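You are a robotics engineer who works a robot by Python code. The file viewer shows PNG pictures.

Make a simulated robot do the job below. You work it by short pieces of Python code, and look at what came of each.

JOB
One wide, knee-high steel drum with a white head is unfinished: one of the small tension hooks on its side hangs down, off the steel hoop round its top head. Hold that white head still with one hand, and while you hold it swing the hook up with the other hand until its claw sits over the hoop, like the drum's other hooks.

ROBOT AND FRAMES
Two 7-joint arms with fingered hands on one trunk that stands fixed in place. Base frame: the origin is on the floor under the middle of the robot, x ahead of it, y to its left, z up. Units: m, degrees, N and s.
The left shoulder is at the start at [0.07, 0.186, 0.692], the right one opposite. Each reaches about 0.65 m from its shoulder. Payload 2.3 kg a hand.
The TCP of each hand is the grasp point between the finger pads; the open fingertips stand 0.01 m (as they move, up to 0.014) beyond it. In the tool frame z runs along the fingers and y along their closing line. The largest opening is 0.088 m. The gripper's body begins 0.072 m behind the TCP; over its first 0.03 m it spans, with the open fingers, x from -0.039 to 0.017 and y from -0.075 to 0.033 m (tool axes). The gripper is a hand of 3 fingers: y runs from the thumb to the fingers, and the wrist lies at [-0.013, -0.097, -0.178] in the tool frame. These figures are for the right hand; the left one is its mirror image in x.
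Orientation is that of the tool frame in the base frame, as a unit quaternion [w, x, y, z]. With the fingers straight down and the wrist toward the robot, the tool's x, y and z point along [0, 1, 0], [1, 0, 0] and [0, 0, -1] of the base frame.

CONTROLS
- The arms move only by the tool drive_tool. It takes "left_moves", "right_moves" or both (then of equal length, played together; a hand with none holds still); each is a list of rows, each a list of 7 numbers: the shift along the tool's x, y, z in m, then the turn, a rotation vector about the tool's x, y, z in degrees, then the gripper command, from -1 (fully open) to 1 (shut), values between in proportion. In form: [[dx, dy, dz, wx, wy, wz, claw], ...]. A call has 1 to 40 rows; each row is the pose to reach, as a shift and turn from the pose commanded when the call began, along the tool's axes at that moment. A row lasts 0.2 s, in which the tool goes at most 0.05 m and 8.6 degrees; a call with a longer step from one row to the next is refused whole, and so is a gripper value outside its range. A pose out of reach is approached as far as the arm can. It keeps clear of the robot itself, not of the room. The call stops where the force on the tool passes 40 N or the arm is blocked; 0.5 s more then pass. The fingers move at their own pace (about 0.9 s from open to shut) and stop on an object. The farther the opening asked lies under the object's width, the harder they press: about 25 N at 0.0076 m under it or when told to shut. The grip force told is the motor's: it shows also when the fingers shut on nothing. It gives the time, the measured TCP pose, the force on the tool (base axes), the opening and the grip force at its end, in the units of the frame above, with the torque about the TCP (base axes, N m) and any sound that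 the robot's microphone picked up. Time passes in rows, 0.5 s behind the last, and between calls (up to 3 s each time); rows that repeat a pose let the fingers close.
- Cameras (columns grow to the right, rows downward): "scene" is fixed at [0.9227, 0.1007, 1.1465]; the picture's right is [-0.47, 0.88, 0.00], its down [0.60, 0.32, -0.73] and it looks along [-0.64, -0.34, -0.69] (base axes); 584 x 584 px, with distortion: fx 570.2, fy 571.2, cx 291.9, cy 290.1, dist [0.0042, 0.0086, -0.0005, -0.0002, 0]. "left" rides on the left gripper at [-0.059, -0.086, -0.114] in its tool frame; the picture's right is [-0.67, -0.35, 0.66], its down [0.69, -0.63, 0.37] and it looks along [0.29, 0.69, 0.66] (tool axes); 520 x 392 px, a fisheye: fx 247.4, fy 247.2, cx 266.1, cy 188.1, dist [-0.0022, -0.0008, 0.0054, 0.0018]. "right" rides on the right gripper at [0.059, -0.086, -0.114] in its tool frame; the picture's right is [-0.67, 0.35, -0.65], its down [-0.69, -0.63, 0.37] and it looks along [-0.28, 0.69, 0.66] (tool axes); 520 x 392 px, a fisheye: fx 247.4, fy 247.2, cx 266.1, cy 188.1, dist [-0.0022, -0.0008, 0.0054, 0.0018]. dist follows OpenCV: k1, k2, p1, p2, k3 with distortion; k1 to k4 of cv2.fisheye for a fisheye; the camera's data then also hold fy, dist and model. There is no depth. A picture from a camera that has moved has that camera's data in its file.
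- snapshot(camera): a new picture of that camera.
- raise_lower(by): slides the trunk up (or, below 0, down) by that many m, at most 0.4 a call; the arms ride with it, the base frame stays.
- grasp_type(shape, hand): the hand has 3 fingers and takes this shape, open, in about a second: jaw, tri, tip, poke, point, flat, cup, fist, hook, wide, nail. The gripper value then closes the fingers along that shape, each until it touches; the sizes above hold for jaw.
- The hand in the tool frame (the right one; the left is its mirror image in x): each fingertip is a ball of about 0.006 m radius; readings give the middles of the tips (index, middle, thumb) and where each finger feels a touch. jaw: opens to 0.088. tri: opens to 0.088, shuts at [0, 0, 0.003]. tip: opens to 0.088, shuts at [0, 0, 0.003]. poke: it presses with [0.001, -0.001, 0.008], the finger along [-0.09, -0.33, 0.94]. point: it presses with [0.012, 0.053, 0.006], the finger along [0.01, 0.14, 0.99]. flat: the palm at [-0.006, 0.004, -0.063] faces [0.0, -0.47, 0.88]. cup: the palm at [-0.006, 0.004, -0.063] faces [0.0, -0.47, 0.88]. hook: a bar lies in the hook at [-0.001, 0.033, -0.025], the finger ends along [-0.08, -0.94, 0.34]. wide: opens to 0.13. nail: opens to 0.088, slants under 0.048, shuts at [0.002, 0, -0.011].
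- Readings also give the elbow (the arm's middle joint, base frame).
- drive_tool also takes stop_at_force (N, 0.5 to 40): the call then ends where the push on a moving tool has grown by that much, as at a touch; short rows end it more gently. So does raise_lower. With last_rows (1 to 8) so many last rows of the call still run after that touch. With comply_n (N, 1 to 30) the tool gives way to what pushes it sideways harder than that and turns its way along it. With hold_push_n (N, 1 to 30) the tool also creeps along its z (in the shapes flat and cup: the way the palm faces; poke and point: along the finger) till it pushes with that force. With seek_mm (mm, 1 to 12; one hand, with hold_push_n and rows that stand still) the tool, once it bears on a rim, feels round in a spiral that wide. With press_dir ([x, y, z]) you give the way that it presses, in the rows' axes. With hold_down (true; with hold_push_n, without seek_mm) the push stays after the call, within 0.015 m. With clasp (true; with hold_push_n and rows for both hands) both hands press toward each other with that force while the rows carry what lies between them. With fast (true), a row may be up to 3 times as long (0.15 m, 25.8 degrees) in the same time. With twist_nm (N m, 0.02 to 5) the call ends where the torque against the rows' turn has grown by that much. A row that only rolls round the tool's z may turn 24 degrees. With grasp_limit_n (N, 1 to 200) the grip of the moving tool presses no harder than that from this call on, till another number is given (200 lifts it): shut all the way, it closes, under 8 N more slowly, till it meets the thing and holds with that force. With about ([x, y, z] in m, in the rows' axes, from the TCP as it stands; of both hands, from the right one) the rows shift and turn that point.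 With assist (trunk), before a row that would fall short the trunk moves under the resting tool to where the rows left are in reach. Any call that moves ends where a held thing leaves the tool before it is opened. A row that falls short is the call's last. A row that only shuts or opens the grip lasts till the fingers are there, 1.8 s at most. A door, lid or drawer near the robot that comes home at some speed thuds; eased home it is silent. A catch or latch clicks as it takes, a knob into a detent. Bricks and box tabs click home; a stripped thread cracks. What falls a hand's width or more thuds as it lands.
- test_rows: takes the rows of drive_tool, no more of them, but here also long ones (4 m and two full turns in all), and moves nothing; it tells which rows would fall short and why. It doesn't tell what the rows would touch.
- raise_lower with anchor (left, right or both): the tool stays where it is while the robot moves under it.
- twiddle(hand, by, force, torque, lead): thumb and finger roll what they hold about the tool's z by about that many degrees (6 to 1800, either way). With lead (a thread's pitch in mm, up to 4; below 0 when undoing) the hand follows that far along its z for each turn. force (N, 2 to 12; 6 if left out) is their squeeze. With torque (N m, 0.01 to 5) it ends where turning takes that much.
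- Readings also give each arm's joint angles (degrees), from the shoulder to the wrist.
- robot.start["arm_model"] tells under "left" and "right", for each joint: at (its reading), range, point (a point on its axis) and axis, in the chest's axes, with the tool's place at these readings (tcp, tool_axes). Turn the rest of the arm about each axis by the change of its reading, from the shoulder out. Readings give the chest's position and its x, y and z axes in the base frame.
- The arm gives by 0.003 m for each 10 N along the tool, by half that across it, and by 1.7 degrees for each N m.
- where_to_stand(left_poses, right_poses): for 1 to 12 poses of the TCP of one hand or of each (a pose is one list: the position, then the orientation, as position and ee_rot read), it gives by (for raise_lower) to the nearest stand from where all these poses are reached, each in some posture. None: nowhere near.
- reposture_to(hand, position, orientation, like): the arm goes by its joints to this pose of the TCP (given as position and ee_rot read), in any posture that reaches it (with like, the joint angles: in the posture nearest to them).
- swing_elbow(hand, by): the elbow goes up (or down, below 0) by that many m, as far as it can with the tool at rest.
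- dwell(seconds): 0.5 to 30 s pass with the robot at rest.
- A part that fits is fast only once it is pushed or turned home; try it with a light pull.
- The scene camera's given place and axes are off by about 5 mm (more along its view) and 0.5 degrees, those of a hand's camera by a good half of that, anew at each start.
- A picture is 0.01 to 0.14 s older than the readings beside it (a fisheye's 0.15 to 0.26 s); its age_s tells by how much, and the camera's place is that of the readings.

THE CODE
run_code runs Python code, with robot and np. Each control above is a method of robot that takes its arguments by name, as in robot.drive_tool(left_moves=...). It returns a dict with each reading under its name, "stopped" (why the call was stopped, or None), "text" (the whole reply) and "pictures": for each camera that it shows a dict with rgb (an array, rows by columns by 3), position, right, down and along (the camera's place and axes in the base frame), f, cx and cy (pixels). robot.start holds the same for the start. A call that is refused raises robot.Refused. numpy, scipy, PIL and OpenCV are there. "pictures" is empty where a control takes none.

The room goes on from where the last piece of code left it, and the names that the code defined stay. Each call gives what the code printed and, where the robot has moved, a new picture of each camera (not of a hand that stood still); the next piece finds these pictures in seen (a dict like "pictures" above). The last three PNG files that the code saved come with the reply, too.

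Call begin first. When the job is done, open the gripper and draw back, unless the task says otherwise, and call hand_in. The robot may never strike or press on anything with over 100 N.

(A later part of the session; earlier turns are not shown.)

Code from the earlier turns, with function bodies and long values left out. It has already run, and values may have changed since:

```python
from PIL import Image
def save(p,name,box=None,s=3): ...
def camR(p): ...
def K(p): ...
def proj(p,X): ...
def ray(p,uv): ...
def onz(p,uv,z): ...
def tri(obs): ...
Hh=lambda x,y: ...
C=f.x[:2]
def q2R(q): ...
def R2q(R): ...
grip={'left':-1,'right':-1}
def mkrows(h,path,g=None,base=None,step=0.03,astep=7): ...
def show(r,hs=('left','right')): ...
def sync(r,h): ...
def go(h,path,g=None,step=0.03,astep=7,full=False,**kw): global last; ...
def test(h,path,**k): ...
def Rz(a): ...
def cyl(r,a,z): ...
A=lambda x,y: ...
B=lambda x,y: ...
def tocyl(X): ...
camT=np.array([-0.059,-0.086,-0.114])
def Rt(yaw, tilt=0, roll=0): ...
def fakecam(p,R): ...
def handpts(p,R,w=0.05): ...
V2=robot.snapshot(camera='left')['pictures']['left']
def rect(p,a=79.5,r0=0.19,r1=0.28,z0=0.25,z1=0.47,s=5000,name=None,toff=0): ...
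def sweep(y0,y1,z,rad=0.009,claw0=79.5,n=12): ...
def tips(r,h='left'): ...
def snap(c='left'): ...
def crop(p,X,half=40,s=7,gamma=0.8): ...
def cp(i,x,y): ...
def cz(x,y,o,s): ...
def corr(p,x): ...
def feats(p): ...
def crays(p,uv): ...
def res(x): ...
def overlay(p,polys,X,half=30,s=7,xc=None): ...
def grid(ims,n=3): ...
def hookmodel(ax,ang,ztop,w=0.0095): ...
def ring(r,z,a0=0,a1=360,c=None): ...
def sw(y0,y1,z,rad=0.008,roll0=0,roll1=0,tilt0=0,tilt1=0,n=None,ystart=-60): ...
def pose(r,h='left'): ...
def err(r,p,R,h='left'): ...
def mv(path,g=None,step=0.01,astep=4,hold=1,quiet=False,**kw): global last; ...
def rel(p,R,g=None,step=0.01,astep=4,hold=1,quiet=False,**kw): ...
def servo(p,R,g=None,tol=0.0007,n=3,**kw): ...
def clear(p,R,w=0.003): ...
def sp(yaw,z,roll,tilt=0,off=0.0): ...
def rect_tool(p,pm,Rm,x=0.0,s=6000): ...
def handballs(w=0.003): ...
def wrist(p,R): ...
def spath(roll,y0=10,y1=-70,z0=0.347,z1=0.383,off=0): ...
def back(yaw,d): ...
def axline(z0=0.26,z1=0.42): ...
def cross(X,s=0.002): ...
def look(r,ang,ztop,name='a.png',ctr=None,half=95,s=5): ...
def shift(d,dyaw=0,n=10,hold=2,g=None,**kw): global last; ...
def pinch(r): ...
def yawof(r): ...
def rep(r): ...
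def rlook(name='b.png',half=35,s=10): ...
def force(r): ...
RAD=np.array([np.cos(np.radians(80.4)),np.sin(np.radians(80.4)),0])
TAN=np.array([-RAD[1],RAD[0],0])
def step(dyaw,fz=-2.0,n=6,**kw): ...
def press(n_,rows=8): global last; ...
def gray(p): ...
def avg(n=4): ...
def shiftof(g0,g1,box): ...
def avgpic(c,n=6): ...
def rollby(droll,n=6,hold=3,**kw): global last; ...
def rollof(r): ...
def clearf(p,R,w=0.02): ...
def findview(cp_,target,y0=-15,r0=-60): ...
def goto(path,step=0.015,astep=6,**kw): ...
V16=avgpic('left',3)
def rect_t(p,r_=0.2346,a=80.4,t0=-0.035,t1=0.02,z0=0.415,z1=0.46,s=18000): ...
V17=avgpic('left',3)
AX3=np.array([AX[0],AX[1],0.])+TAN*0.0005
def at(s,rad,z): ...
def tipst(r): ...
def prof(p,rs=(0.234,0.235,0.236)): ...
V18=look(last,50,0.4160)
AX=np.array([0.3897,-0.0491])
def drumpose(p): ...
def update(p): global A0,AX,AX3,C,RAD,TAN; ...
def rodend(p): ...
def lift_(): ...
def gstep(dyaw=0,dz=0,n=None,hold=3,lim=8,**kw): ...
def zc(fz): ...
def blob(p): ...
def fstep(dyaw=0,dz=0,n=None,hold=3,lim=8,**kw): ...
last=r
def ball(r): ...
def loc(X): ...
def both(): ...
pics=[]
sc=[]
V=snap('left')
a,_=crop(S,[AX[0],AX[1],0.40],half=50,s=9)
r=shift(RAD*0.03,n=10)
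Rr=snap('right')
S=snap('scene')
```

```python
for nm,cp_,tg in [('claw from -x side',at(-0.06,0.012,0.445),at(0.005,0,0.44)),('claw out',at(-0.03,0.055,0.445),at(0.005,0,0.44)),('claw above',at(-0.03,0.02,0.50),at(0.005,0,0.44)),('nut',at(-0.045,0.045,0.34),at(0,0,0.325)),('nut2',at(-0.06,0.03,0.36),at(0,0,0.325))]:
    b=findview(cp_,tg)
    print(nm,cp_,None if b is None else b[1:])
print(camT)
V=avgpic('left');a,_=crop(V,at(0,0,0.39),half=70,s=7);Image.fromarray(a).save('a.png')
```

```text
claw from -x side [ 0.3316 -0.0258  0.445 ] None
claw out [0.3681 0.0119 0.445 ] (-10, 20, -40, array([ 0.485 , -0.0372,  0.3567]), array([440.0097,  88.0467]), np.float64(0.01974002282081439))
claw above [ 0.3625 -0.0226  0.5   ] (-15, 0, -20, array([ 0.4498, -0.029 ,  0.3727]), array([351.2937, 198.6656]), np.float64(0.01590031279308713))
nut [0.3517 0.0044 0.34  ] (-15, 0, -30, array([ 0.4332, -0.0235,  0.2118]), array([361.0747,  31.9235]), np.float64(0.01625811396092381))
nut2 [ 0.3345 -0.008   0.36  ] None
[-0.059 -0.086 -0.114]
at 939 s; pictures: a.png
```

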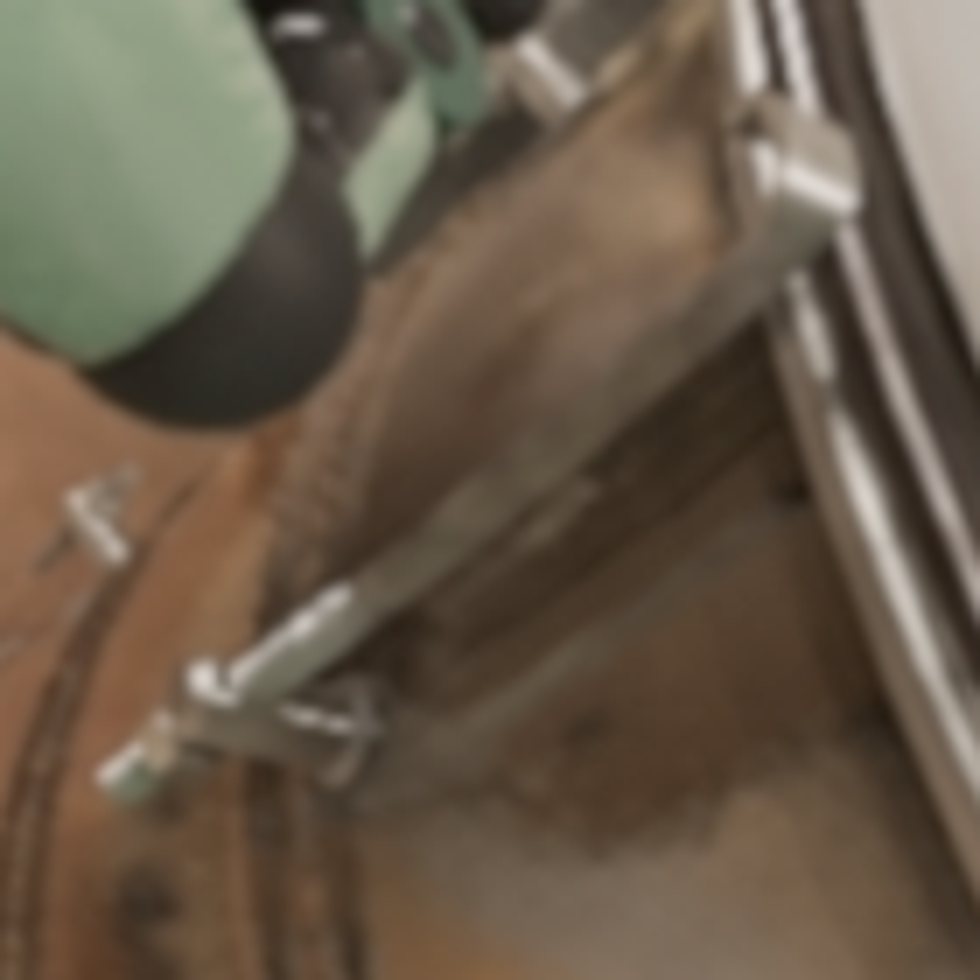

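```python
def ispic(v): return isinstance(v,dict) and 'rgb' in v and 'position' in v
out=[]
for k,v in list(globals().items()):
    if ispic(v): out.append((k,v))
    elif isinstance(v,(list,tuple)):
        for i,q in enumerate(v):
            if ispic(q): out.append((f'{k}[{i}]',q))
    elif isinstance(v,dict) and k not in('__builtins__',):
        for i,q in v.items():
            if ispic(q): out.append((f'{k}[{i!r}]',q))
for k,v in out:
    if np.array(v['rgb']).shape[0]==392:
        print(k,np.round(v['position'],3),'d claw %.3f d nut %.3f'%(np.linalg.norm(v['position']-at(0,0,0.44)),np.linalg.norm(v['position']-at(0,0,0.325))))
print([k for k,v in out if np.array(v['rgb']).shape[0]!=392])
import os;print(os.listdir('.'))
```

```text
seen['right'] [ 0.246 -0.167  0.564] d claw 0.224 d nut 0.304
seen['left'] [0.304 0.073 0.518] d claw 0.167 d nut 0.243
P['right'] [ 0.22  -0.235  0.732] d claw 0.386 d nut 0.479
P['left'] [ 0.269 -0.061  0.696] d claw 0.283 d nut 0.390
V1 [0.254 0.104 0.514] d claw 0.216 d nut 0.278
c [0.261 0.018 0.427] d claw 0.144 d nut 0.176
V2 [0.294 0.001 0.423] d claw 0.108 d nut 0.145
V3 [ 0.294 -0.021  0.616] d claw 0.201 d nut 0.307
V4 [ 0.294 -0.021  0.615] d claw 0.201 d nut 0.306
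views[0] [ 0.326 -0.092  0.58 ] d claw 0.160 d nut 0.267
views[1] [ 0.317 -0.019  0.579] d claw 0.159 d nut 0.266
views[2] [0.331 0.03  0.585] d claw 0.174 d nut 0.277
views[3] [0.37  0.044 0.583] d claw 0.171 d nut 0.274
allv[0] [ 0.269 -0.061  0.696] d claw 0.283 d nut 0.390
allv[1] [0.254 0.104 0.514] d claw 0.216 d nut 0.278
allv[2] [0.294 0.001 0.423] d claw 0.108 d nut 0.145
allv[3] [ 0.294 -0.021  0.616] d claw 0.201 d nut 0.307
allv[4] [ 0.326 -0.092  0.58 ] d claw 0.160 d nut 0.267
allv[5] [ 0.317 -0.019  0.579] d claw 0.159 d nut 0.266
allv[6] [0.331 0.03  0.585] d claw 0.174 d nut 0.277
allv[7] [0.37  0.044 0.583] d claw 0.171 d nut 0.274
vs[0] [0.254 0.104 0.514] d claw 0.216 d nut 0.278
vs[1] [0.294 0.001 0.423] d claw 0.108 d nut 0.145
vs[2] [ 0.294 -0.021  0.615] d claw 0.201 d nut 0.306
vs[3] [ 0.317 -0.019  0.579] d claw 0.159 d nut 0.266
vs[4] [0.331 0.03  0.585] d claw 0.174 d nut 0.277
vs[5] [0.37  0.044 0.583] d claw 0.171 d nut 0.274
V5 [ 0.299 -0.066  0.553] d claw 0.146 d nut 0.246
c2 [0.294 0.001 0.42 ] d claw 0.109 d nut 0.143
W [ 0.251 -0.26   0.567] d claw 0.284 d nut 0.351
V6 [ 0.282 -0.014  0.468] d claw 0.116 d nut 0.182
V7 [ 0.291 -0.03   0.472] d claw 0.104 d nut 0.177
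V8 [ 0.292 -0.034  0.468] d claw 0.101 d nut 0.173
V9 [ 0.292 -0.033  0.482] d claw 0.107 d nut 0.186
V10 [ 0.292 -0.034  0.491] d claw 0.110 d nut 0.193
W1 [ 0.238 -0.232  0.564] d claw 0.269 d nut 0.338
V11 [ 0.292 -0.032  0.489] d claw 0.110 d nut 0.191
V12 [ 0.293 -0.065  0.489] d claw 0.110 d nut 0.191
V13 [ 0.292 -0.065  0.505] d claw 0.118 d nut 0.205
V14 [ 0.29  -0.052  0.505] d claw 0.119 d nut 0.206
V [0.304 0.073 0.518] d claw 0.167 d nut 0.243
V15 [0.353 0.042 0.508] d claw 0.118 d nut 0.207
V16 [0.384 0.046 0.442] d claw 0.094 d nut 0.150
V17 [0.365 0.057 0.326] d claw 0.156 d nut 0.107
V18 [0.287 0.005 0.464] d claw 0.117 d nut 0.180
V19 [0.274 0.015 0.487] d claw 0.139 d nut 0.208
L0 [0.3   0.08  0.518] d claw 0.174 d nut 0.248
L1 [0.298 0.08  0.52 ] d claw 0.175 d nut 0.250
L2 [0.298 0.08  0.52 ] d claw 0.176 d nut 0.250
Rr [ 0.246 -0.167  0.565] d claw 0.224 d nut 0.304
["seen['scene']", "P['scene']", 'S', 'Sc', 'S2', 'S3', 'S4', 'S5', 'SS[0]', 'SS[1]', 'SS[2]', 'S6', 'S7', 'p_', 'S8', 'S9', 'S10', 'S11', 'S12', 'SL[0]', 'SL[1]', 'SL[2]', 'SL[3]', 's_', 'S13', 'S14', 'G0', 'G1', 'G2']
['now.json', '.link', 'r.png', '.new', 'a.png', '.mark', 'c.png', 's.png', '.shown', 'v.png', 'printed.txt', 'pics', 'b.png']
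at 939 s; pictures: none, as the robot has not moved
```

```python
ims=[]
for p,tg,h in [(V2,at(0,0,0.36),130),(V16,at(0,0,0.43),65),(V17,at(0,0,0.33),65),(V18,at(0,0,0.43),65)]:
    a,_=crop(p,tg,half=h,s=int(round(650/(2*h)+0.49)));ims.append(np.array(Image.fromarray(a).resize((650,650),Image.LANCZOS)))
Image.fromarray(np.vstack([np.hstack(ims[:2]),np.hstack(ims[2:])])).save('a.png')
save(robot.start['pictures']['scene'],'b.png',box=(300,340,420,500),s=7)
```

```text
at 939 s; pictures: a.png, b.png
```

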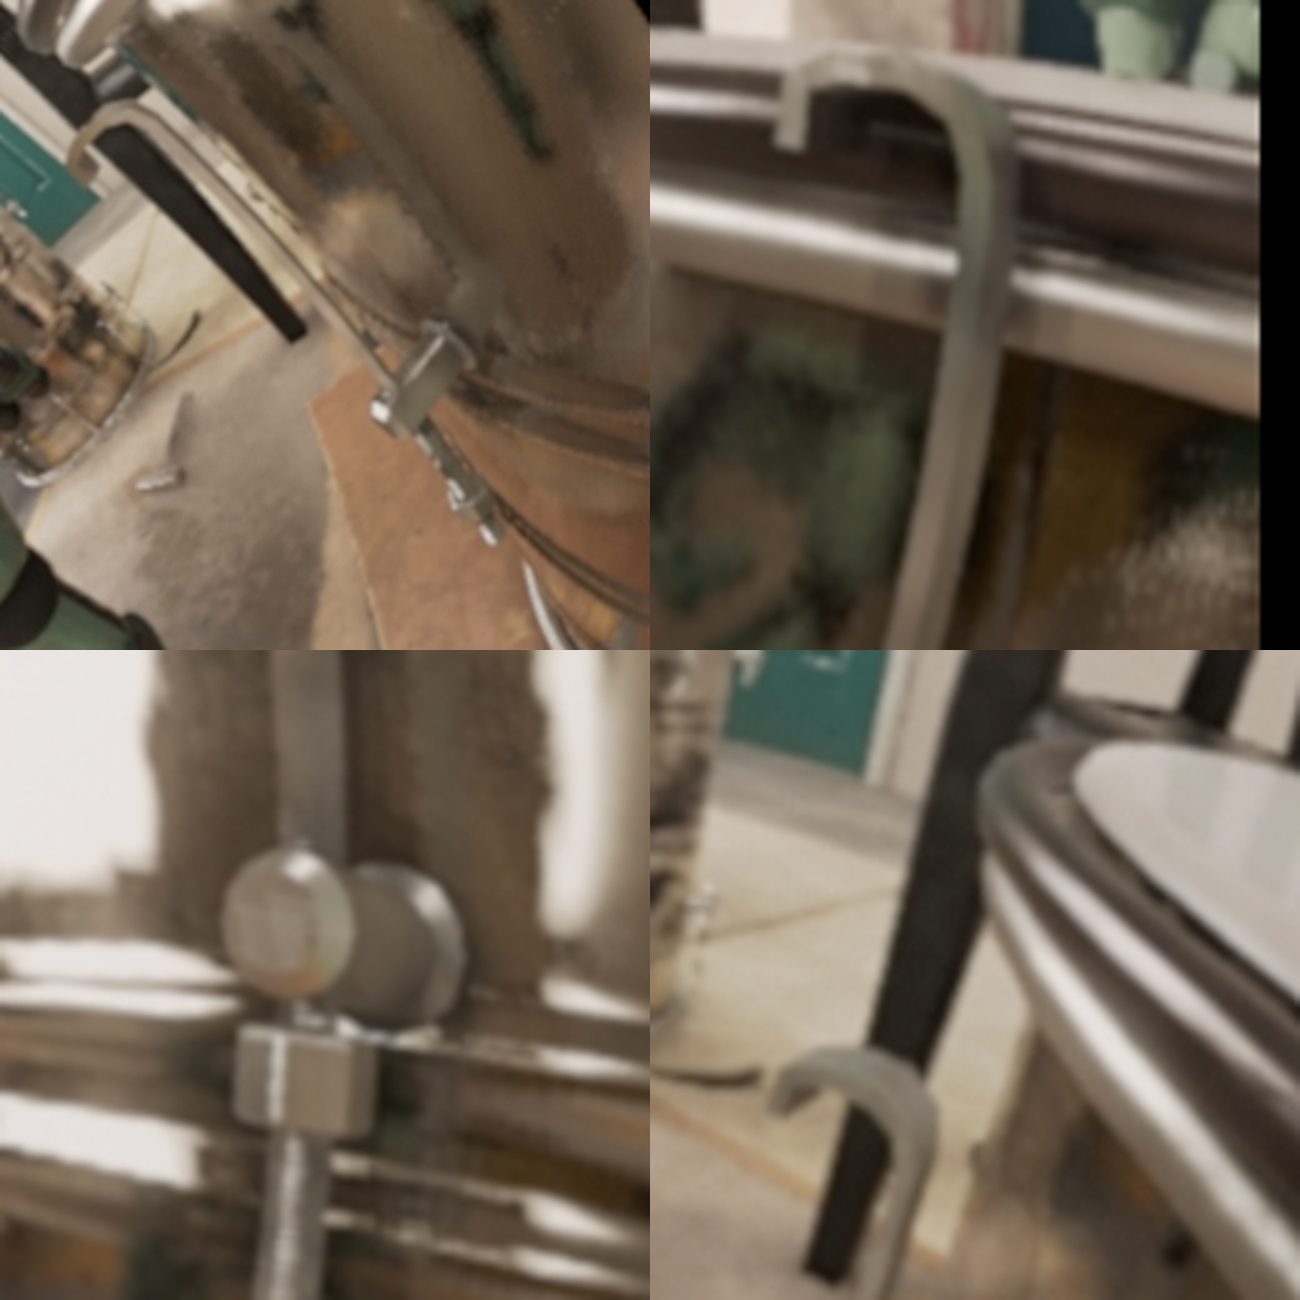

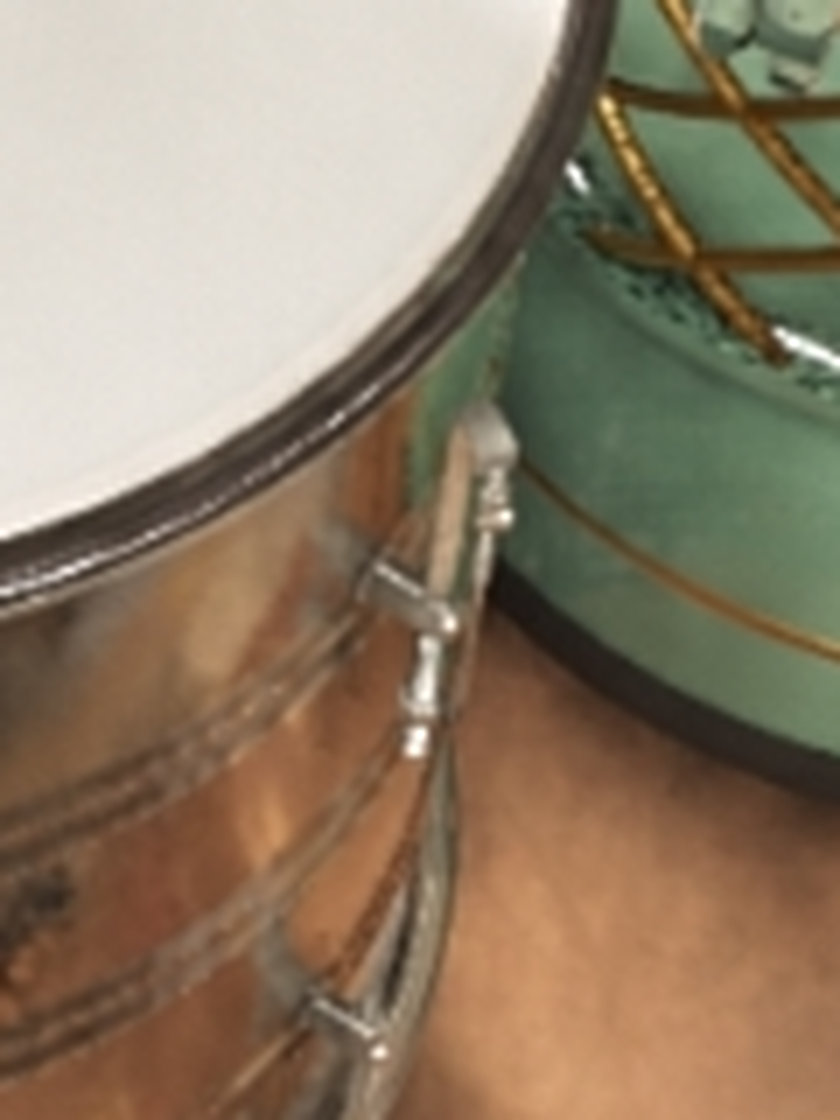

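```python
print(loc(ball(last)))
p,R=pose(last);print(p,R)
print(last['left_fingertips'],last['left_touch'] if 'left_touch' in last else None)
```

```text
[0.0162 0.0347 0.4413]
[ 0.4084 -0.012   0.4397] [[-0.0328  0.985   0.1692]
 [ 0.1712  0.1723 -0.97  ]
 [-0.9847 -0.0029 -0.1743]]
[[-0.0022, 0.0014, 0.0035], [0.0073, -0.0032, -0.039], [-0.0058, -0.003, -0.0344]] None
at 939 s; pictures: none, as the robot has not moved
```

```python
Rp=Rt(10,0,-80)
B0=np.array([-0.0022,0.0014,0.0035])
def toball(X,R=None,**kw):
    R=Rp if R is None else R
    return rel(np.array(X)-R@B0,R,step=0.01,quiet=True,stop_at_force=4,**kw)
def touchpt(r,i=0):
    t=r.get('left_touch')
    if not t or t[i] is None: return None
    p,R=pose(r);return p+R@np.array(t[i])
def rz(X): return np.round([np.hypot(*(X[:2]-C)),X[2]],4)
def probe(start,d,L=0.015,f=1.0,R=None,back=True):
    global last
    toball(start,R)
    pm,Rm=pose(last);d=np.array(d,float)/np.linalg.norm(d);n=min(38,int(L/0.0006))
    rows=[[*map(float,Rm.T@(d*L*i/n)),0,0,0,float(grip['left'])] for i in range(1,n+1)]
    r=robot.drive_tool(left_moves=rows,stop_at_force=f);last=r
    st=r['stopped']
    r=robot.dwell(seconds=0.6);last=r
    b=ball(r);t=touchpt(r)
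    print('stop' if st else 'FREE','ball',loc(b),rz(b),'touch',None if t is None else (loc(t),rz(t),'n',np.round([(b-t)@-TAN,(b-t)@RAD,(b-t)[2]],4)),'F',np.round([force(r)@-TAN,force(r)@RAD,force(r)[2]],1))
    res=(b,t,force(r))
    if back: toball(start,R)
    return res
aa=A0-10
ur=np.array([np.cos(np.radians(aa)),np.sin(np.radians(aa)),0])
toball(cyl(0.262,aa,0.441))
prof=[]
for z in (0.439,0.443,0.446,0.434,0.429):
    prof.append(probe(cyl(0.243,aa,z),-ur,L=0.014))
toball(cyl(0.25,aa,0.44))
print(lift_())
```

```text
stop ball [ 0.0416 -0.0028  0.4392] [0.236  0.4392] touch None F [0.3 0.1 0.2]
stop ball [ 0.0382 -0.0033  0.4433] [0.235  0.4433] touch (array([ 0.0378, -0.009 ,  0.4426]), array([0.2293, 0.4426]), 'n', array([0.0003, 0.0057, 0.0007])) F [-0.2  0.   0.2]
stop ball [ 0.0405 -0.0052  0.4458] [0.2335 0.4458] touch None F [0.1 0.  0.2]
stop ball [ 0.0383 -0.0036  0.4361] [0.2347 0.4361] touch (array([ 0.0393, -0.0095,  0.4366]), array([0.229 , 0.4366]), 'n', array([-0.001 ,  0.0059, -0.0005])) F [-0.2  0.2 -0.1]
stop ball [ 0.0399 -0.0038  0.4271] [0.2348 0.4271] touch (array([ 0.039 , -0.0091,  0.4267]), array([0.2294, 0.4267]), 'n', array([0.0009, 0.0053, 0.0004])) F [-0.1  0.8 -0.1]
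29.3
at 982 s; pictures: scene, left
```

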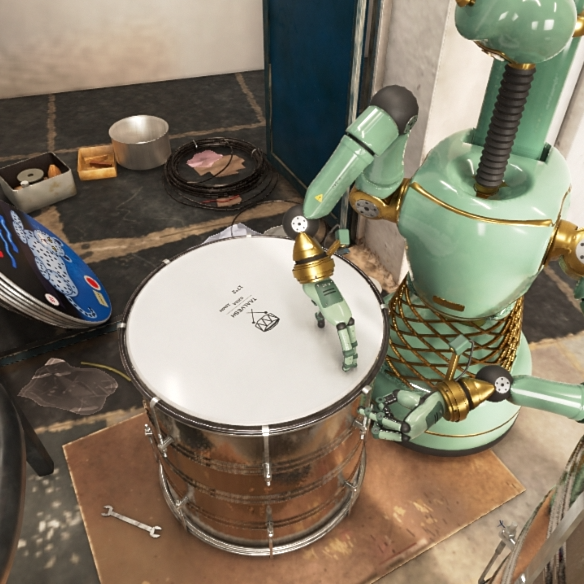

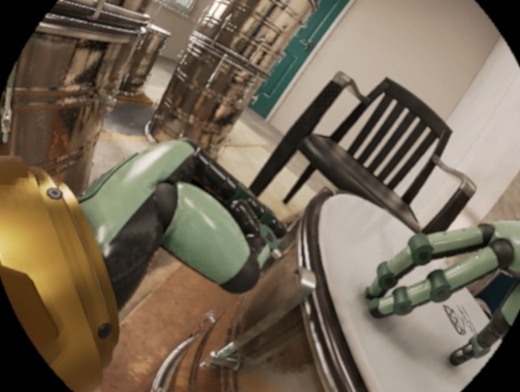

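```python
def ballp(r):
    p,R=pose(r);return p+R@B0
def probe(start,d,L=0.015,f=1.0,R=None,back=True):
    global last
    toball(start,R)
    pm,Rm=pose(last);d=np.array(d,float)/np.linalg.norm(d);n=min(38,int(L/0.0005))
    rows=[[*map(float,Rm.T@(d*L*i/n)),0,0,0,float(grip['left'])] for i in range(1,n+1)]
    r=robot.drive_tool(left_moves=rows,stop_at_force=f);last=r
    st=r['stopped']
    r=robot.dwell(seconds=0.6);last=r
    b=ball(r);t=touchpt(r);bp=ballp(r)
    print('stop' if st else 'FREE','ballp',loc(bp),rz(bp)[0],'ball',loc(b),'touch',None if t is None else (loc(t),rz(t)[0],'n',np.round([(b-t)@-TAN,(b-t)@RAD,(b-t)[2]],4)),'F',np.round([force(r)@-TAN,force(r)@RAD,force(r)[2]],1))
    res=(bp,t,force(r))
    if back: toball(start,R)
    return res
toball(cyl(0.25,aa,0.458))
dn=np.array([0,0,-1.])
for r_ in (0.229,0.226,0.223,0.219,0.212):
    prof.append(probe(cyl(r_,aa,0.457),dn,L=0.014))
toball(cyl(0.23,aa,0.46))
print('claw')
for s_,rad_ in ((0.015,0.0),(0.008,0.0),(0.002,0.0)):
    prof.append(probe(at(s_,rad_,0.459),dn,L=0.014))
toball(at(0.01,0.02,0.46))
print(lift_())
```

```text
stop ballp [ 0.0405 -0.0092  0.4482] 0.2295 ball [ 0.0393 -0.0091  0.448 ] touch (array([ 0.0434, -0.0122,  0.4423]), np.float64(0.2272), 'n', array([-0.0041,  0.0031,  0.0057])) F [ 0.2 -0.1  0.6]
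stop ballp [ 0.0417 -0.0124  0.4489] 0.2266 ball [ 0.0382 -0.0109  0.4492] touch None F [ 0.  -0.4  0.7]
stop ballp [ 0.0401 -0.0169  0.4489] 0.2219 ball [ 0.0408 -0.0164  0.4495] touch (array([ 0.0402, -0.0176,  0.4458]), np.float64(0.2212), 'n', array([0.0007, 0.0013, 0.0037])) F [ 0.1 -0.   1.4]
stop ballp [ 0.0394 -0.0192  0.4518] 0.2195 ball [ 0.0385 -0.0192  0.4511] touch (array([ 0.0426, -0.0216,  0.4459]), np.float64(0.2177), 'n', array([-0.004 ,  0.0024,  0.0052])) F [-0.5 -0.1  1.4]
stop ballp [ 0.0372 -0.0268  0.4524] 0.2117 ball [ 0.0366 -0.0259  0.452 ] touch None F [-0.1  0.3  0.3]
claw
stop ballp [ 0.0128 -0.0023  0.4484] 0.2333 ball [ 0.0134 -0.0013  0.4478] touch (array([ 0.0133, -0.0008,  0.4435]), np.float64(0.2347), 'n', array([ 0.    , -0.0005,  0.0043])) F [-0.4 -0.   2.4]
stop ballp [ 0.0091 -0.0005  0.4498] 0.2348 ball [ 0.0077 -0.0006  0.4497] touch (array([ 0.011 , -0.0042,  0.4433]), np.float64(0.2312), 'n', array([-0.0033,  0.0037,  0.0064])) F [-1.2 -0.3  2.3]
stop ballp [-0.0003  0.0004  0.4497] 0.2356 ball [-0.0009  0.0012  0.4498] touch None F [0.1 0.4 0. ]
29.3
at 1049 s; pictures: scene, left
```

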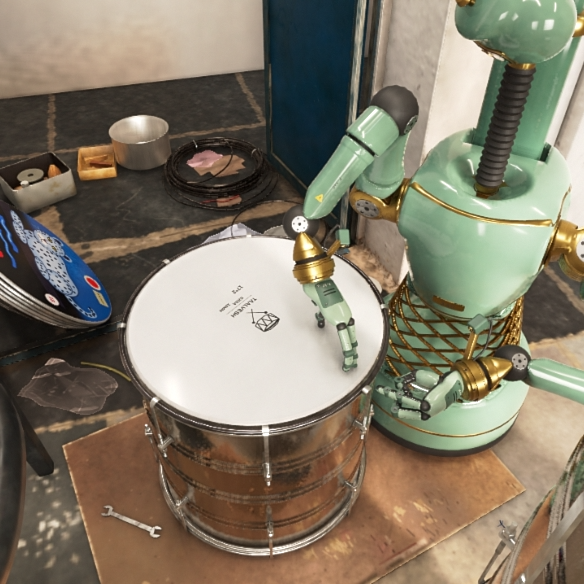

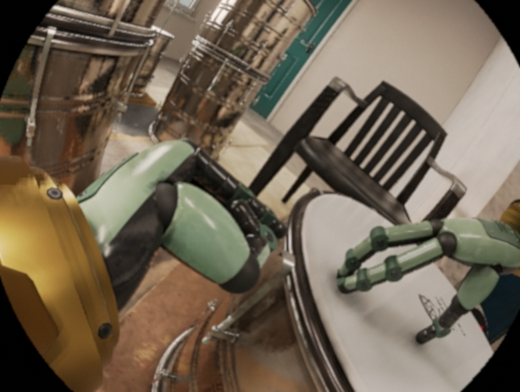

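```python
toball(at(0.016,0.022,0.44));toball(at(0.016,0.02,0.42))
res=probe(at(0.0155,0.003,0.421),[0,0,1],L=0.022,f=1.5,back=False)
print('lift',lift_(),'blob',blob(snap('scene')))
V=avgpic('left',3);a,_=crop(V,at(0.008,0,0.438),half=40,s=10);Image.fromarray(a).save('a.png')
```

```text
stop ballp [0.0143 0.0018 0.4355] 0.2373 ball [0.0129 0.0022 0.4362] touch (array([ 0.0133, -0.0006,  0.439 ]), np.float64(0.2349), 'n', array([-0.0003,  0.0028, -0.0028])) F [-0.1  1.1 -1.6]
lift 31.7 blob (364.96, 388.93)
at 1065 s; pictures: scene, left, a.png
```

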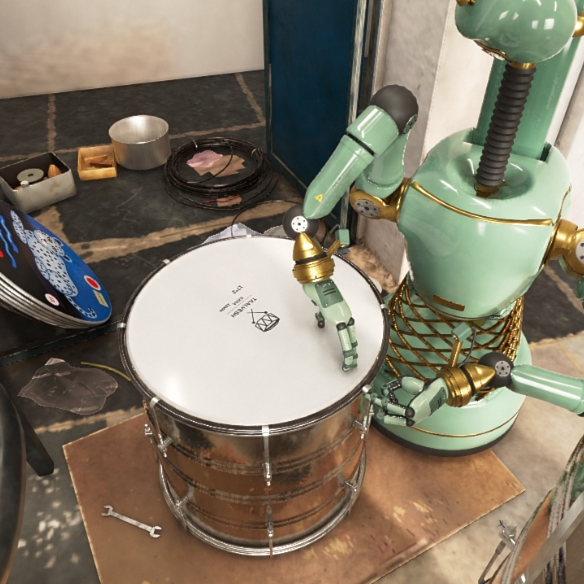

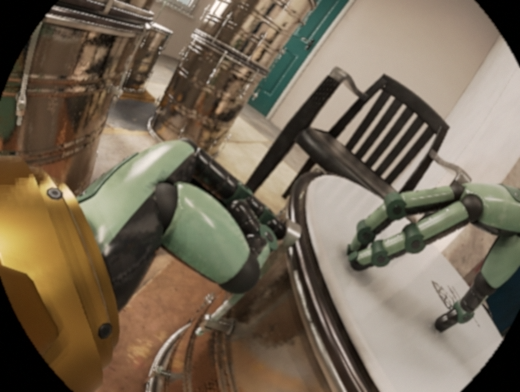

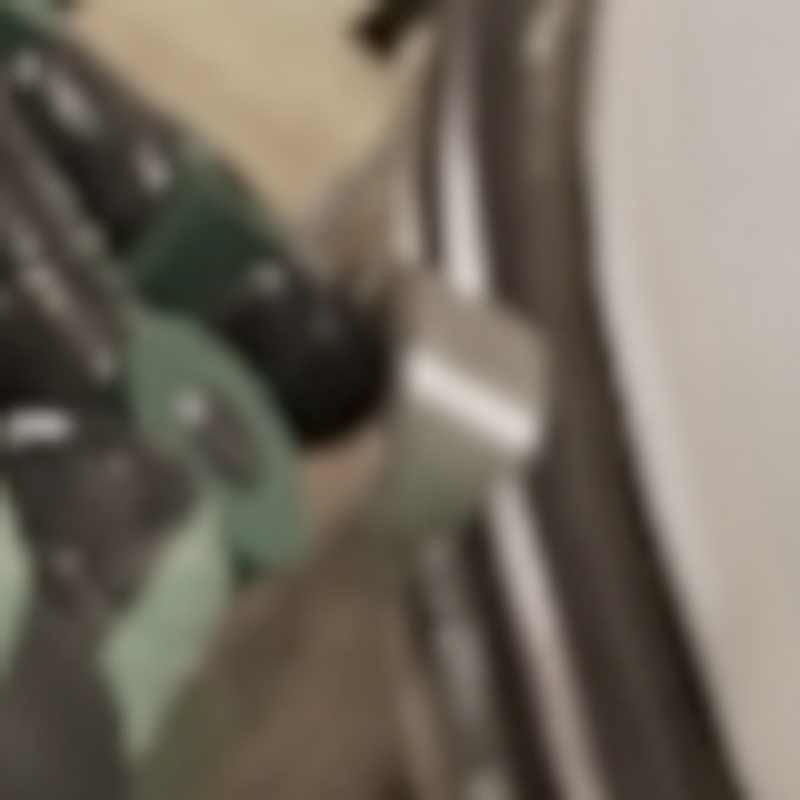

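```python
def circ(r_,z,a0=60,a1=100): return np.array([cyl(r_,a,z) for a in np.linspace(a0,a1,60)])
def ballcirc(V,X,rad=0.006):
    d=X-V['position'];d/=np.linalg.norm(d);e1=np.cross(d,[0,0,1]);e1/=np.linalg.norm(e1);e2=np.cross(d,e1)
    return np.array([X+rad*(np.cos(t)*e1+np.sin(t)*e2) for t in np.linspace(0,2*np.pi,30)])
ims=[overlay(V,[hookmodel(AX,ang,0.4465),circ(0.216,0.446),circ(0.2257,0.4436),ballcirc(V,ballp(last))],at(0.008,0,0.438),half=32,s=10) for ang in(-12,-28)]
Image.fromarray(np.hstack(ims)).save('a.png')
Rr=avgpic('right',3);a,_=crop(Rr,at(0.008,0,0.438),half=30,s=12);Image.fromarray(a).save('b.png')
```

```text
at 1067 s; pictures: a.png, b.png
```

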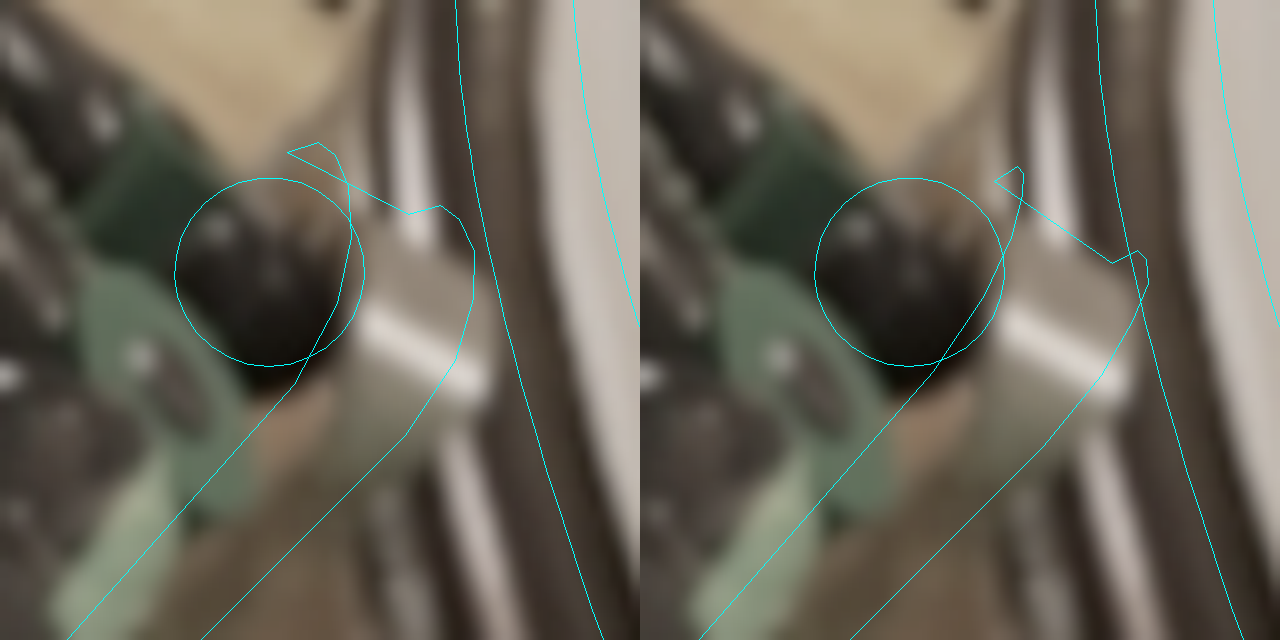

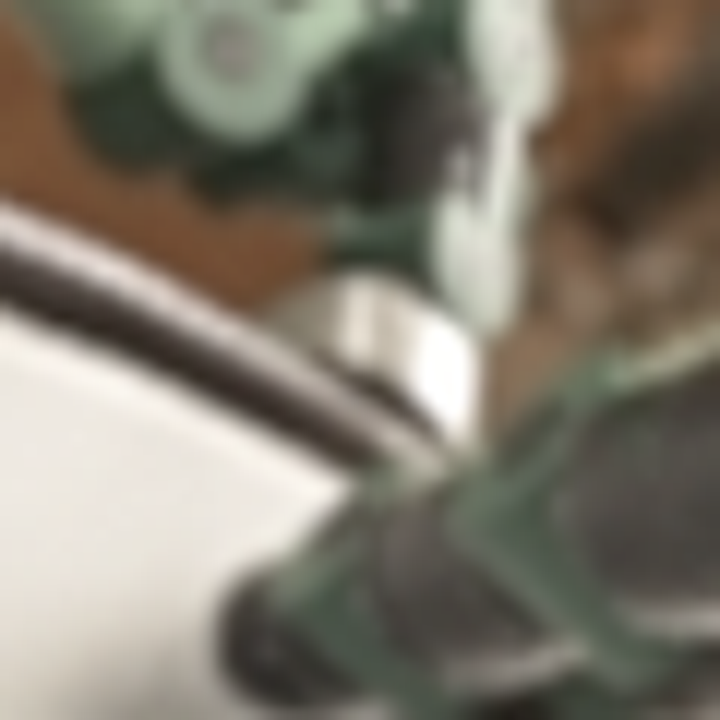

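```python
def nudge(d,n=2,hold=2,**kw):
    global last
    pm,Rm=pose(last)
    rows=[[*map(float,Rm.T@(np.array(d)*i/n)),0,0,0,float(grip['left'])] for i in range(1,n+1)]
    r=robot.drive_tool(left_moves=rows+[rows[-1]]*hold,**kw);last=r;return r
def L3(v): return np.array([v@-TAN,v@RAD,v[2]])
def stat(k=6,amp=0.0002):
    bs=[];ts=[];fs=[];bb=[]
    for i in range(k):
        r=nudge(TAN*amp*(1 if i%2==0 else -1),n=1,hold=2)
        bs.append(L3(ballp(r)-AX3));bb.append(L3(ball(r)-AX3));fs.append(L3(force(r)));t=touchpt(r)
        if t is not None: ts.append(L3(t-AX3))
    f=lambda a:np.round(np.mean(a,0)*1000,1) if len(a) else None
    print('ballp',f(bs),'sd',np.round(np.std(bs,0)*1000,1),'ball',f(bb),'touch',f(ts),len(ts),'F',np.round(np.mean(fs,0),1),'lift',lift_(),'blob',blob(snap('scene')))
stat(8)
for i in range(3):
    nudge(np.array([0,0,0.0007])-RAD*0.0005)
    stat(4)
```

```text
ballp [ 15.2   3.1 434.6] sd [0.5 0.3 0.4] ball [ 13.9   3.4 434.8] touch [ 14.9   1.8 438.2] 8 F [-0.1  0.5 -0.9] lift 31.2 blob (364.95, 388.93)
ballp [ 13.4   3.6 436.4] sd [0.4 0.9 0.2] ball [ 10.    3.7 436.8] touch [ 13.3   1.9 438.9] 4 F [-1.   0.9 -0.9] lift 31.4 blob (364.93, 388.97)
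ballp [ 12.9   2.6 435.8] sd [1.2 0.7 0.2] ball [ 11.7   3.6 435.8] touch [ 14.3   1.6 437.9] 4 F [-4.7  1.5 -2.7] lift 31.0 blob (364.92, 389.01)
ballp [ 14.    2.4 435.9] sd [1.  0.6 1. ] ball [  8.3   3.3 437. ] touch [ 11.3   2.2 439.2] 4 F [-1.1  1.4 -4.3] lift 31.0 blob (365.12, 389.2)
at 1101 s; pictures: scene
```

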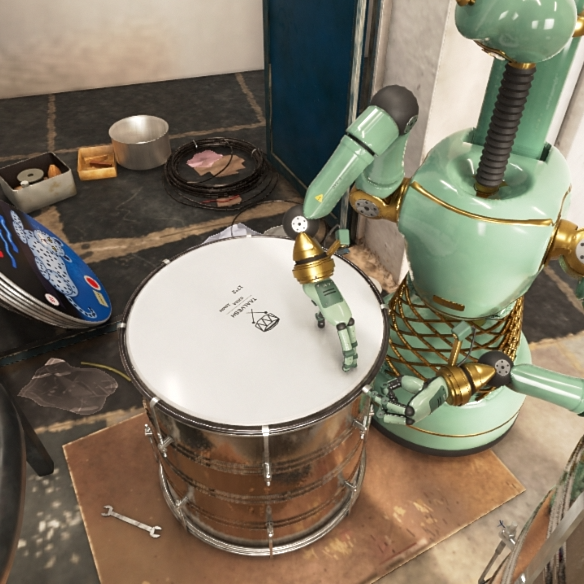

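```python
nudge([0,0,-0.004],n=6);nudge([0,0,-0.008],n=6);nudge(RAD*0.025,n=5)
print(loc(ballp(last)),lift_())
S=avgpic('scene',8)
ims=[]
for a in (A0,A0-45,A0-90):
    ims.append(rect(S,a=a-0.9,r0=0.21,r1=0.26,z0=0.28,z1=0.46,s=6000))
Image.fromarray(np.hstack(ims)).save('a.png')
```

```text
[0.0137 0.0268 0.4255] 29.7
at 1112 s; pictures: scene, left, a.png
```

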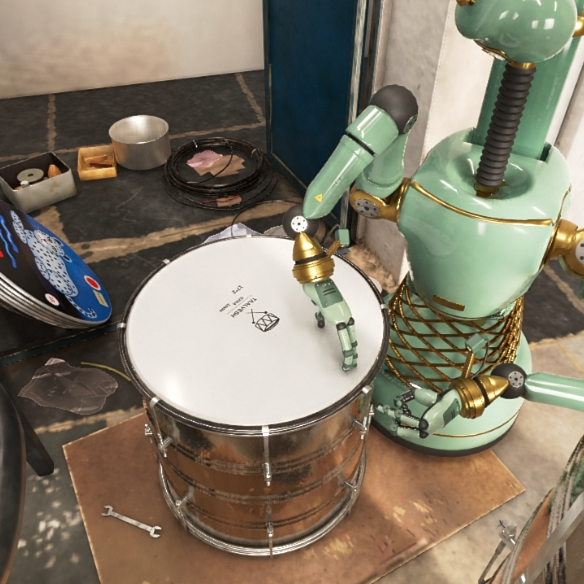

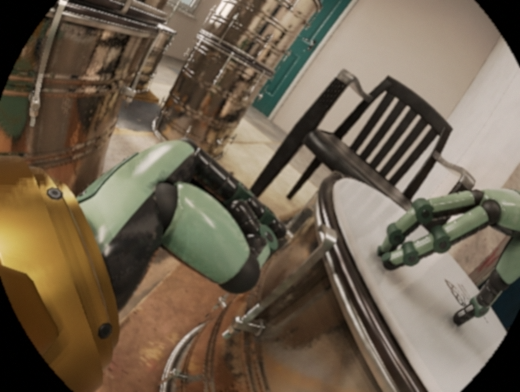

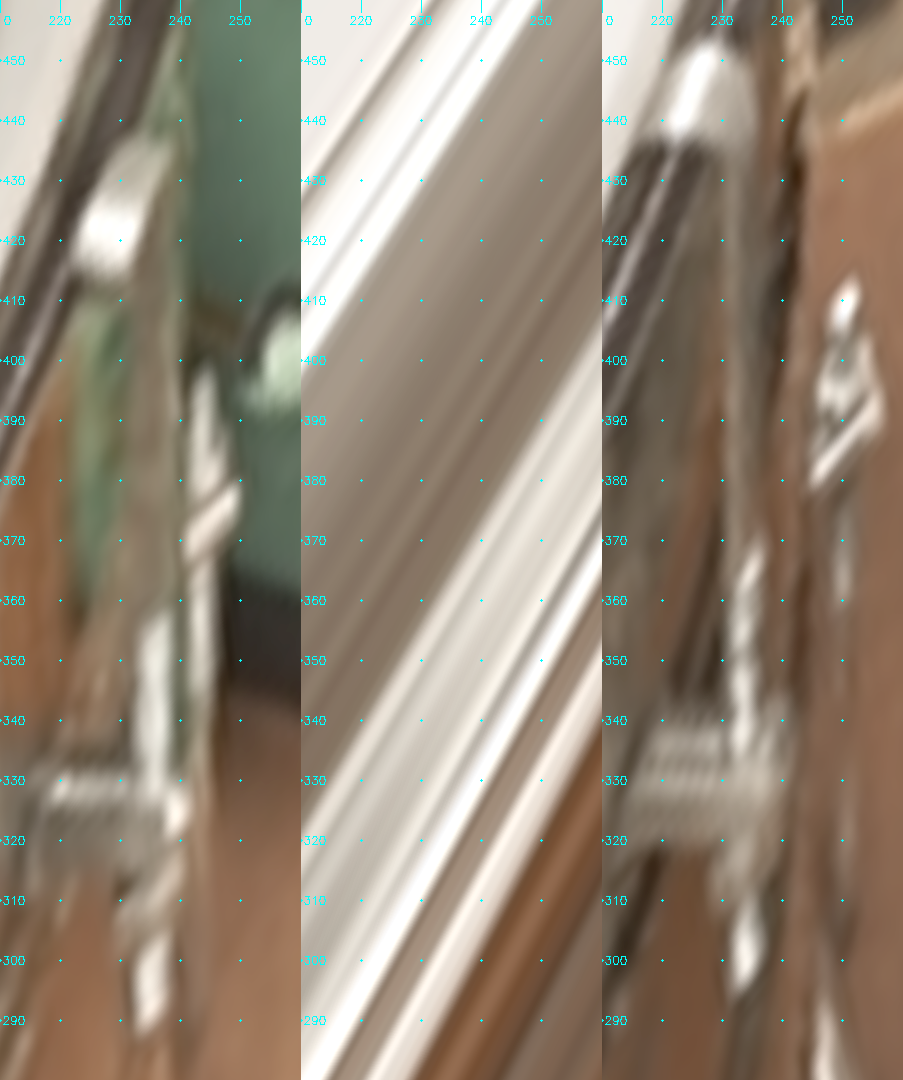

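```python
X=at(0,0.03,0.318)
t=test('left',[(at(0,0.03,0.40)-Rp@B0,Rp),(X-Rp@B0,Rp)],base=pose(last))
print(clear(at(0,0.012,0.318)-Rp@B0,Rp))
```

```text
every row is in reach
left fingertips at the last pose, as now bent (base frame): [[0.392, -0.018, 0.317], [0.382, 0.024, 0.316], [0.383, 0.017, 0.327]]
[ 28.  38.  57.  63.  64.  23.  33.  59.  90. 107.  90.]
at 1115 s; pictures: scene
```

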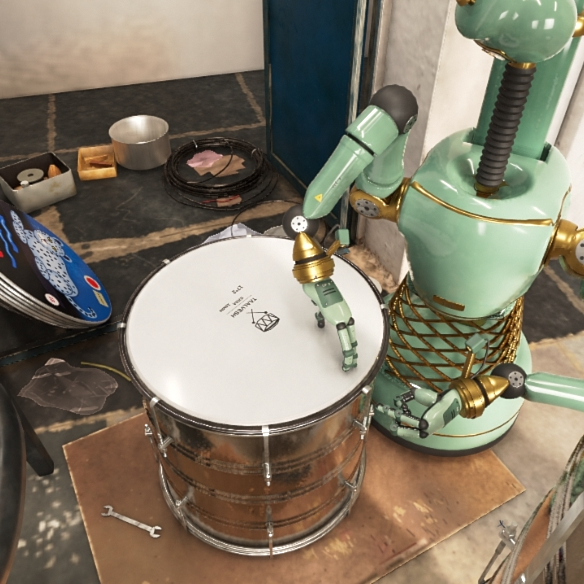

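```python
toball(at(0,0.03,0.40));toball(at(0,0.026,0.35));rep(last)
for z in (0.350,0.331,0.318,0.304):
    print(z,end=' ');probe(at(0,0.021,z),-RAD,L=0.018,f=1.0)
print(lift_())
V=avgpic('left',3);a,_=crop(V,at(0,0,0.32),half=40,s=10);Image.fromarray(a).save('a.png')
```

```text
1121.1  pinch [ 0.3902 -0.0191  0.3478] yaw 9.7 F [0.1, 0.3, 0.4] T [0.03, -0.02, -0.01] w 0.0002 gf 0.2 touch None J [ 22.  39. 121. 112. -23.  18. -32.] RF 10.8 10 []
0.35 stop ballp [0.0008 0.0078 0.3509] 0.2429 ball [-0.0019  0.0085  0.3498] touch (array([-0.0014,  0.0033,  0.351 ]), np.float64(0.2385), 'n', array([-0.0005,  0.0052, -0.0012])) F [-0.1  0.1  0. ]
0.331 stop ballp [0.0006 0.0115 0.3335] 0.2466 ball [0.0012 0.0124 0.3338] touch (array([0.0006, 0.0069, 0.3317]), np.float64(0.242), 'n', array([0.0006, 0.0055, 0.0021])) F [-0.2  0.7 -0.2]
0.318 stop ballp [-0.0004  0.01    0.3197] 0.2452 ball [-0.0011  0.0098  0.3193] touch (array([0.0004, 0.0054, 0.3195]), np.float64(0.2406), 'n', array([-0.0016,  0.0044, -0.0002])) F [-0.2  1.1  0.2]
0.304 stop ballp [-0.0001  0.0081  0.3011] 0.2433 ball [-0.0035  0.0089  0.3008] touch None F [ 0.3  0.5 -0. ]
29.6
at 1160 s; pictures: scene, left, a.png
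```

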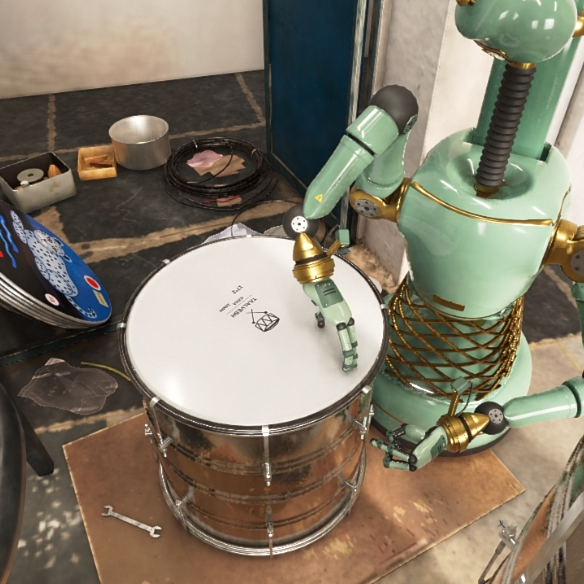

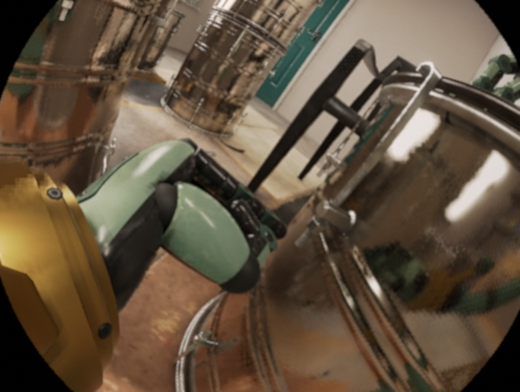

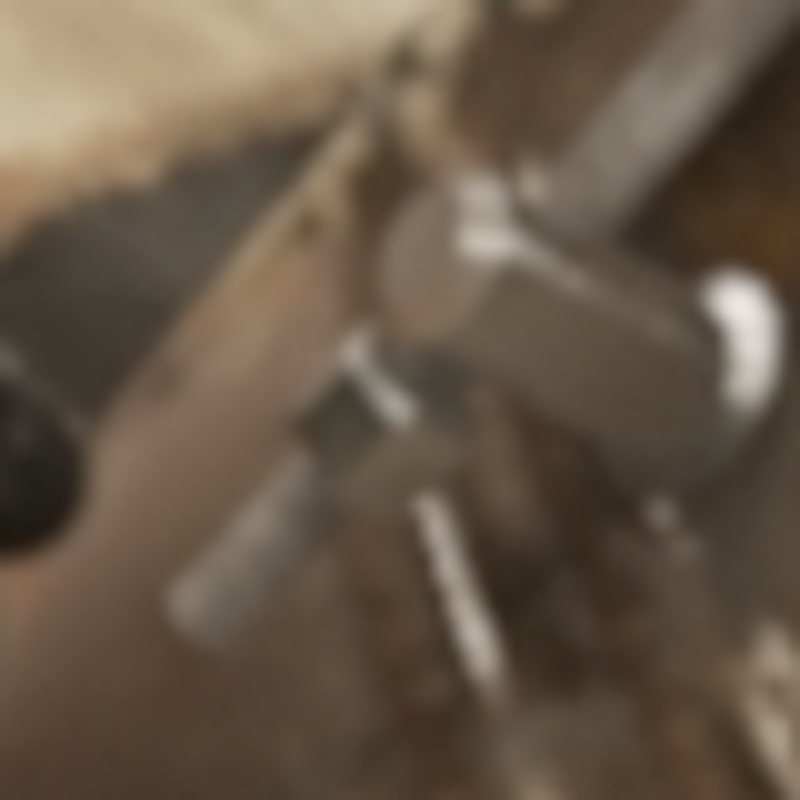

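```python
Xv=at(0,0.021,0.304)
N0=avgpic('left',5);pv=pose(last)
toball(at(-0.004,0.018,0.318))
pm,Rm=pose(last)
r=nudge(-RAD*0.012,n=20,hold=0,stop_at_force=3.5);print(r['stopped'],loc(ballp(r)),L3(force(r)))
for i in range(6):
    r=nudge(-TAN*0.0018-RAD*0.0001,n=3,hold=2,stop_at_force=7)
    t=touchpt(r)
    print((r['stopped'] or '')[:20],'ballp',loc(ballp(r)),'ball',loc(ball(r)),'touch',None if t is None else loc(t),'F',np.round(L3(force(r)),1))
nudge(RAD*0.012,n=4)
rel(*pv,quiet=True);rel(*pv,quiet=True)
N1=avgpic('left',5)
Image.fromarray(np.hstack([crop(p,at(0,0,0.32),half=30,s=10)[0] for p in(N0,N1)])).save('a.png');print(lift_(),blob(snap('scene')))
```

```text
stopped in row 17 (left hand): the force on the tool changed by as much as was asked; the commanded pose now lies on the row's line, as far along as the tool got [-0.0034  0.0085  0.3169] [-1.1247  1.9455  0.3   ]
 ballp [-0.0008  0.0093  0.3176] ball [-0.0031  0.0098  0.3182] touch [0.0004 0.0044 0.3182] F [ 0.4  2.3 -0.6]
 ballp [0.0003 0.0091 0.3168] ball [-0.0001  0.0104  0.3167] touch [-0.0003  0.0049  0.316 ] F [-0.9  1.7  0.1]
 ballp [0.0042 0.0088 0.3167] ball [0.0038 0.0101 0.3166] touch [0.0027 0.0049 0.3152] F [0.4 0.5 0.1]
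 ballp [0.0064 0.0093 0.3175] ball [0.0067 0.0108 0.3175] touch [0.0045 0.0047 0.3163] F [-0.1  0.5  0.1]
 ballp [0.006  0.0101 0.3177] ball [0.0049 0.0102 0.3172] touch None F [ 0.   0.1 -0.1]
 ballp [0.0083 0.0089 0.3162] ball [0.0055 0.0095 0.3162] touch [0.0032 0.0047 0.3168] F [-0.1  0.5 -0.5]
29.6 (365.04, 389.96)
at 1186 s; pictures: scene, a.png
```

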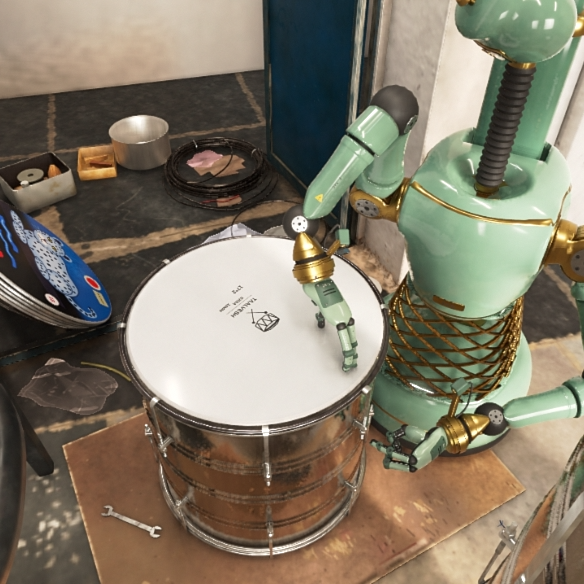

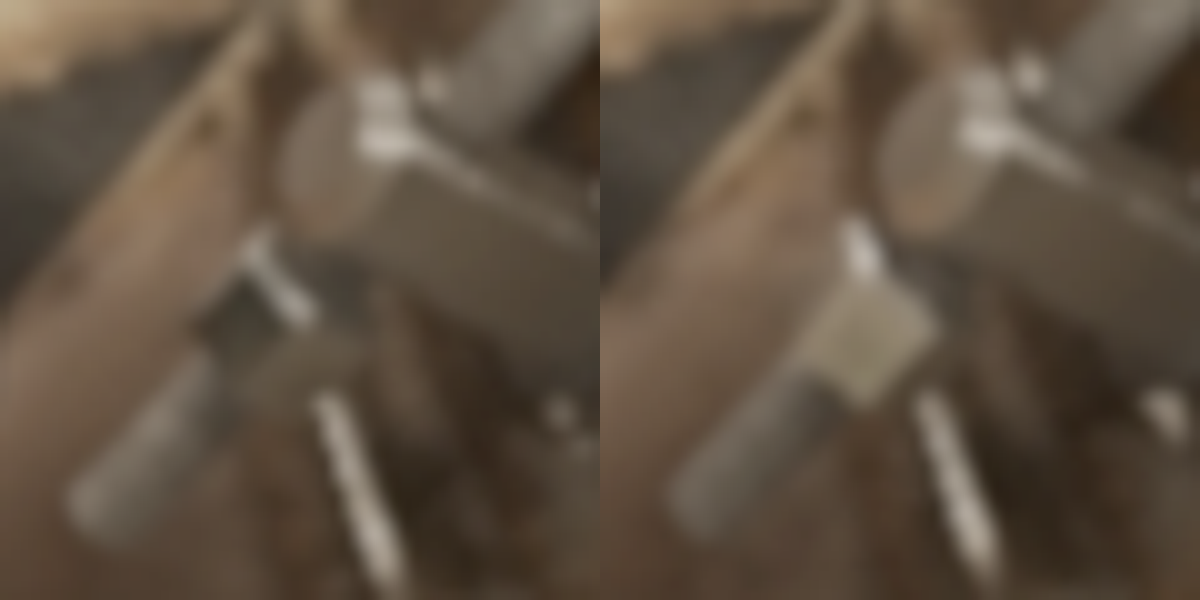

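```python
Image.fromarray(np.vstack([np.hstack([crop(p,at(0.005,0,0.435),half=30,s=10)[0] for p in(N0,N1)]),np.hstack([crop(p,at(0.0,0,0.37),half=60,s=5)[0] for p in(N0,N1)])])).save('a.png')
```

```text
at 1186 s; pictures: a.png
```

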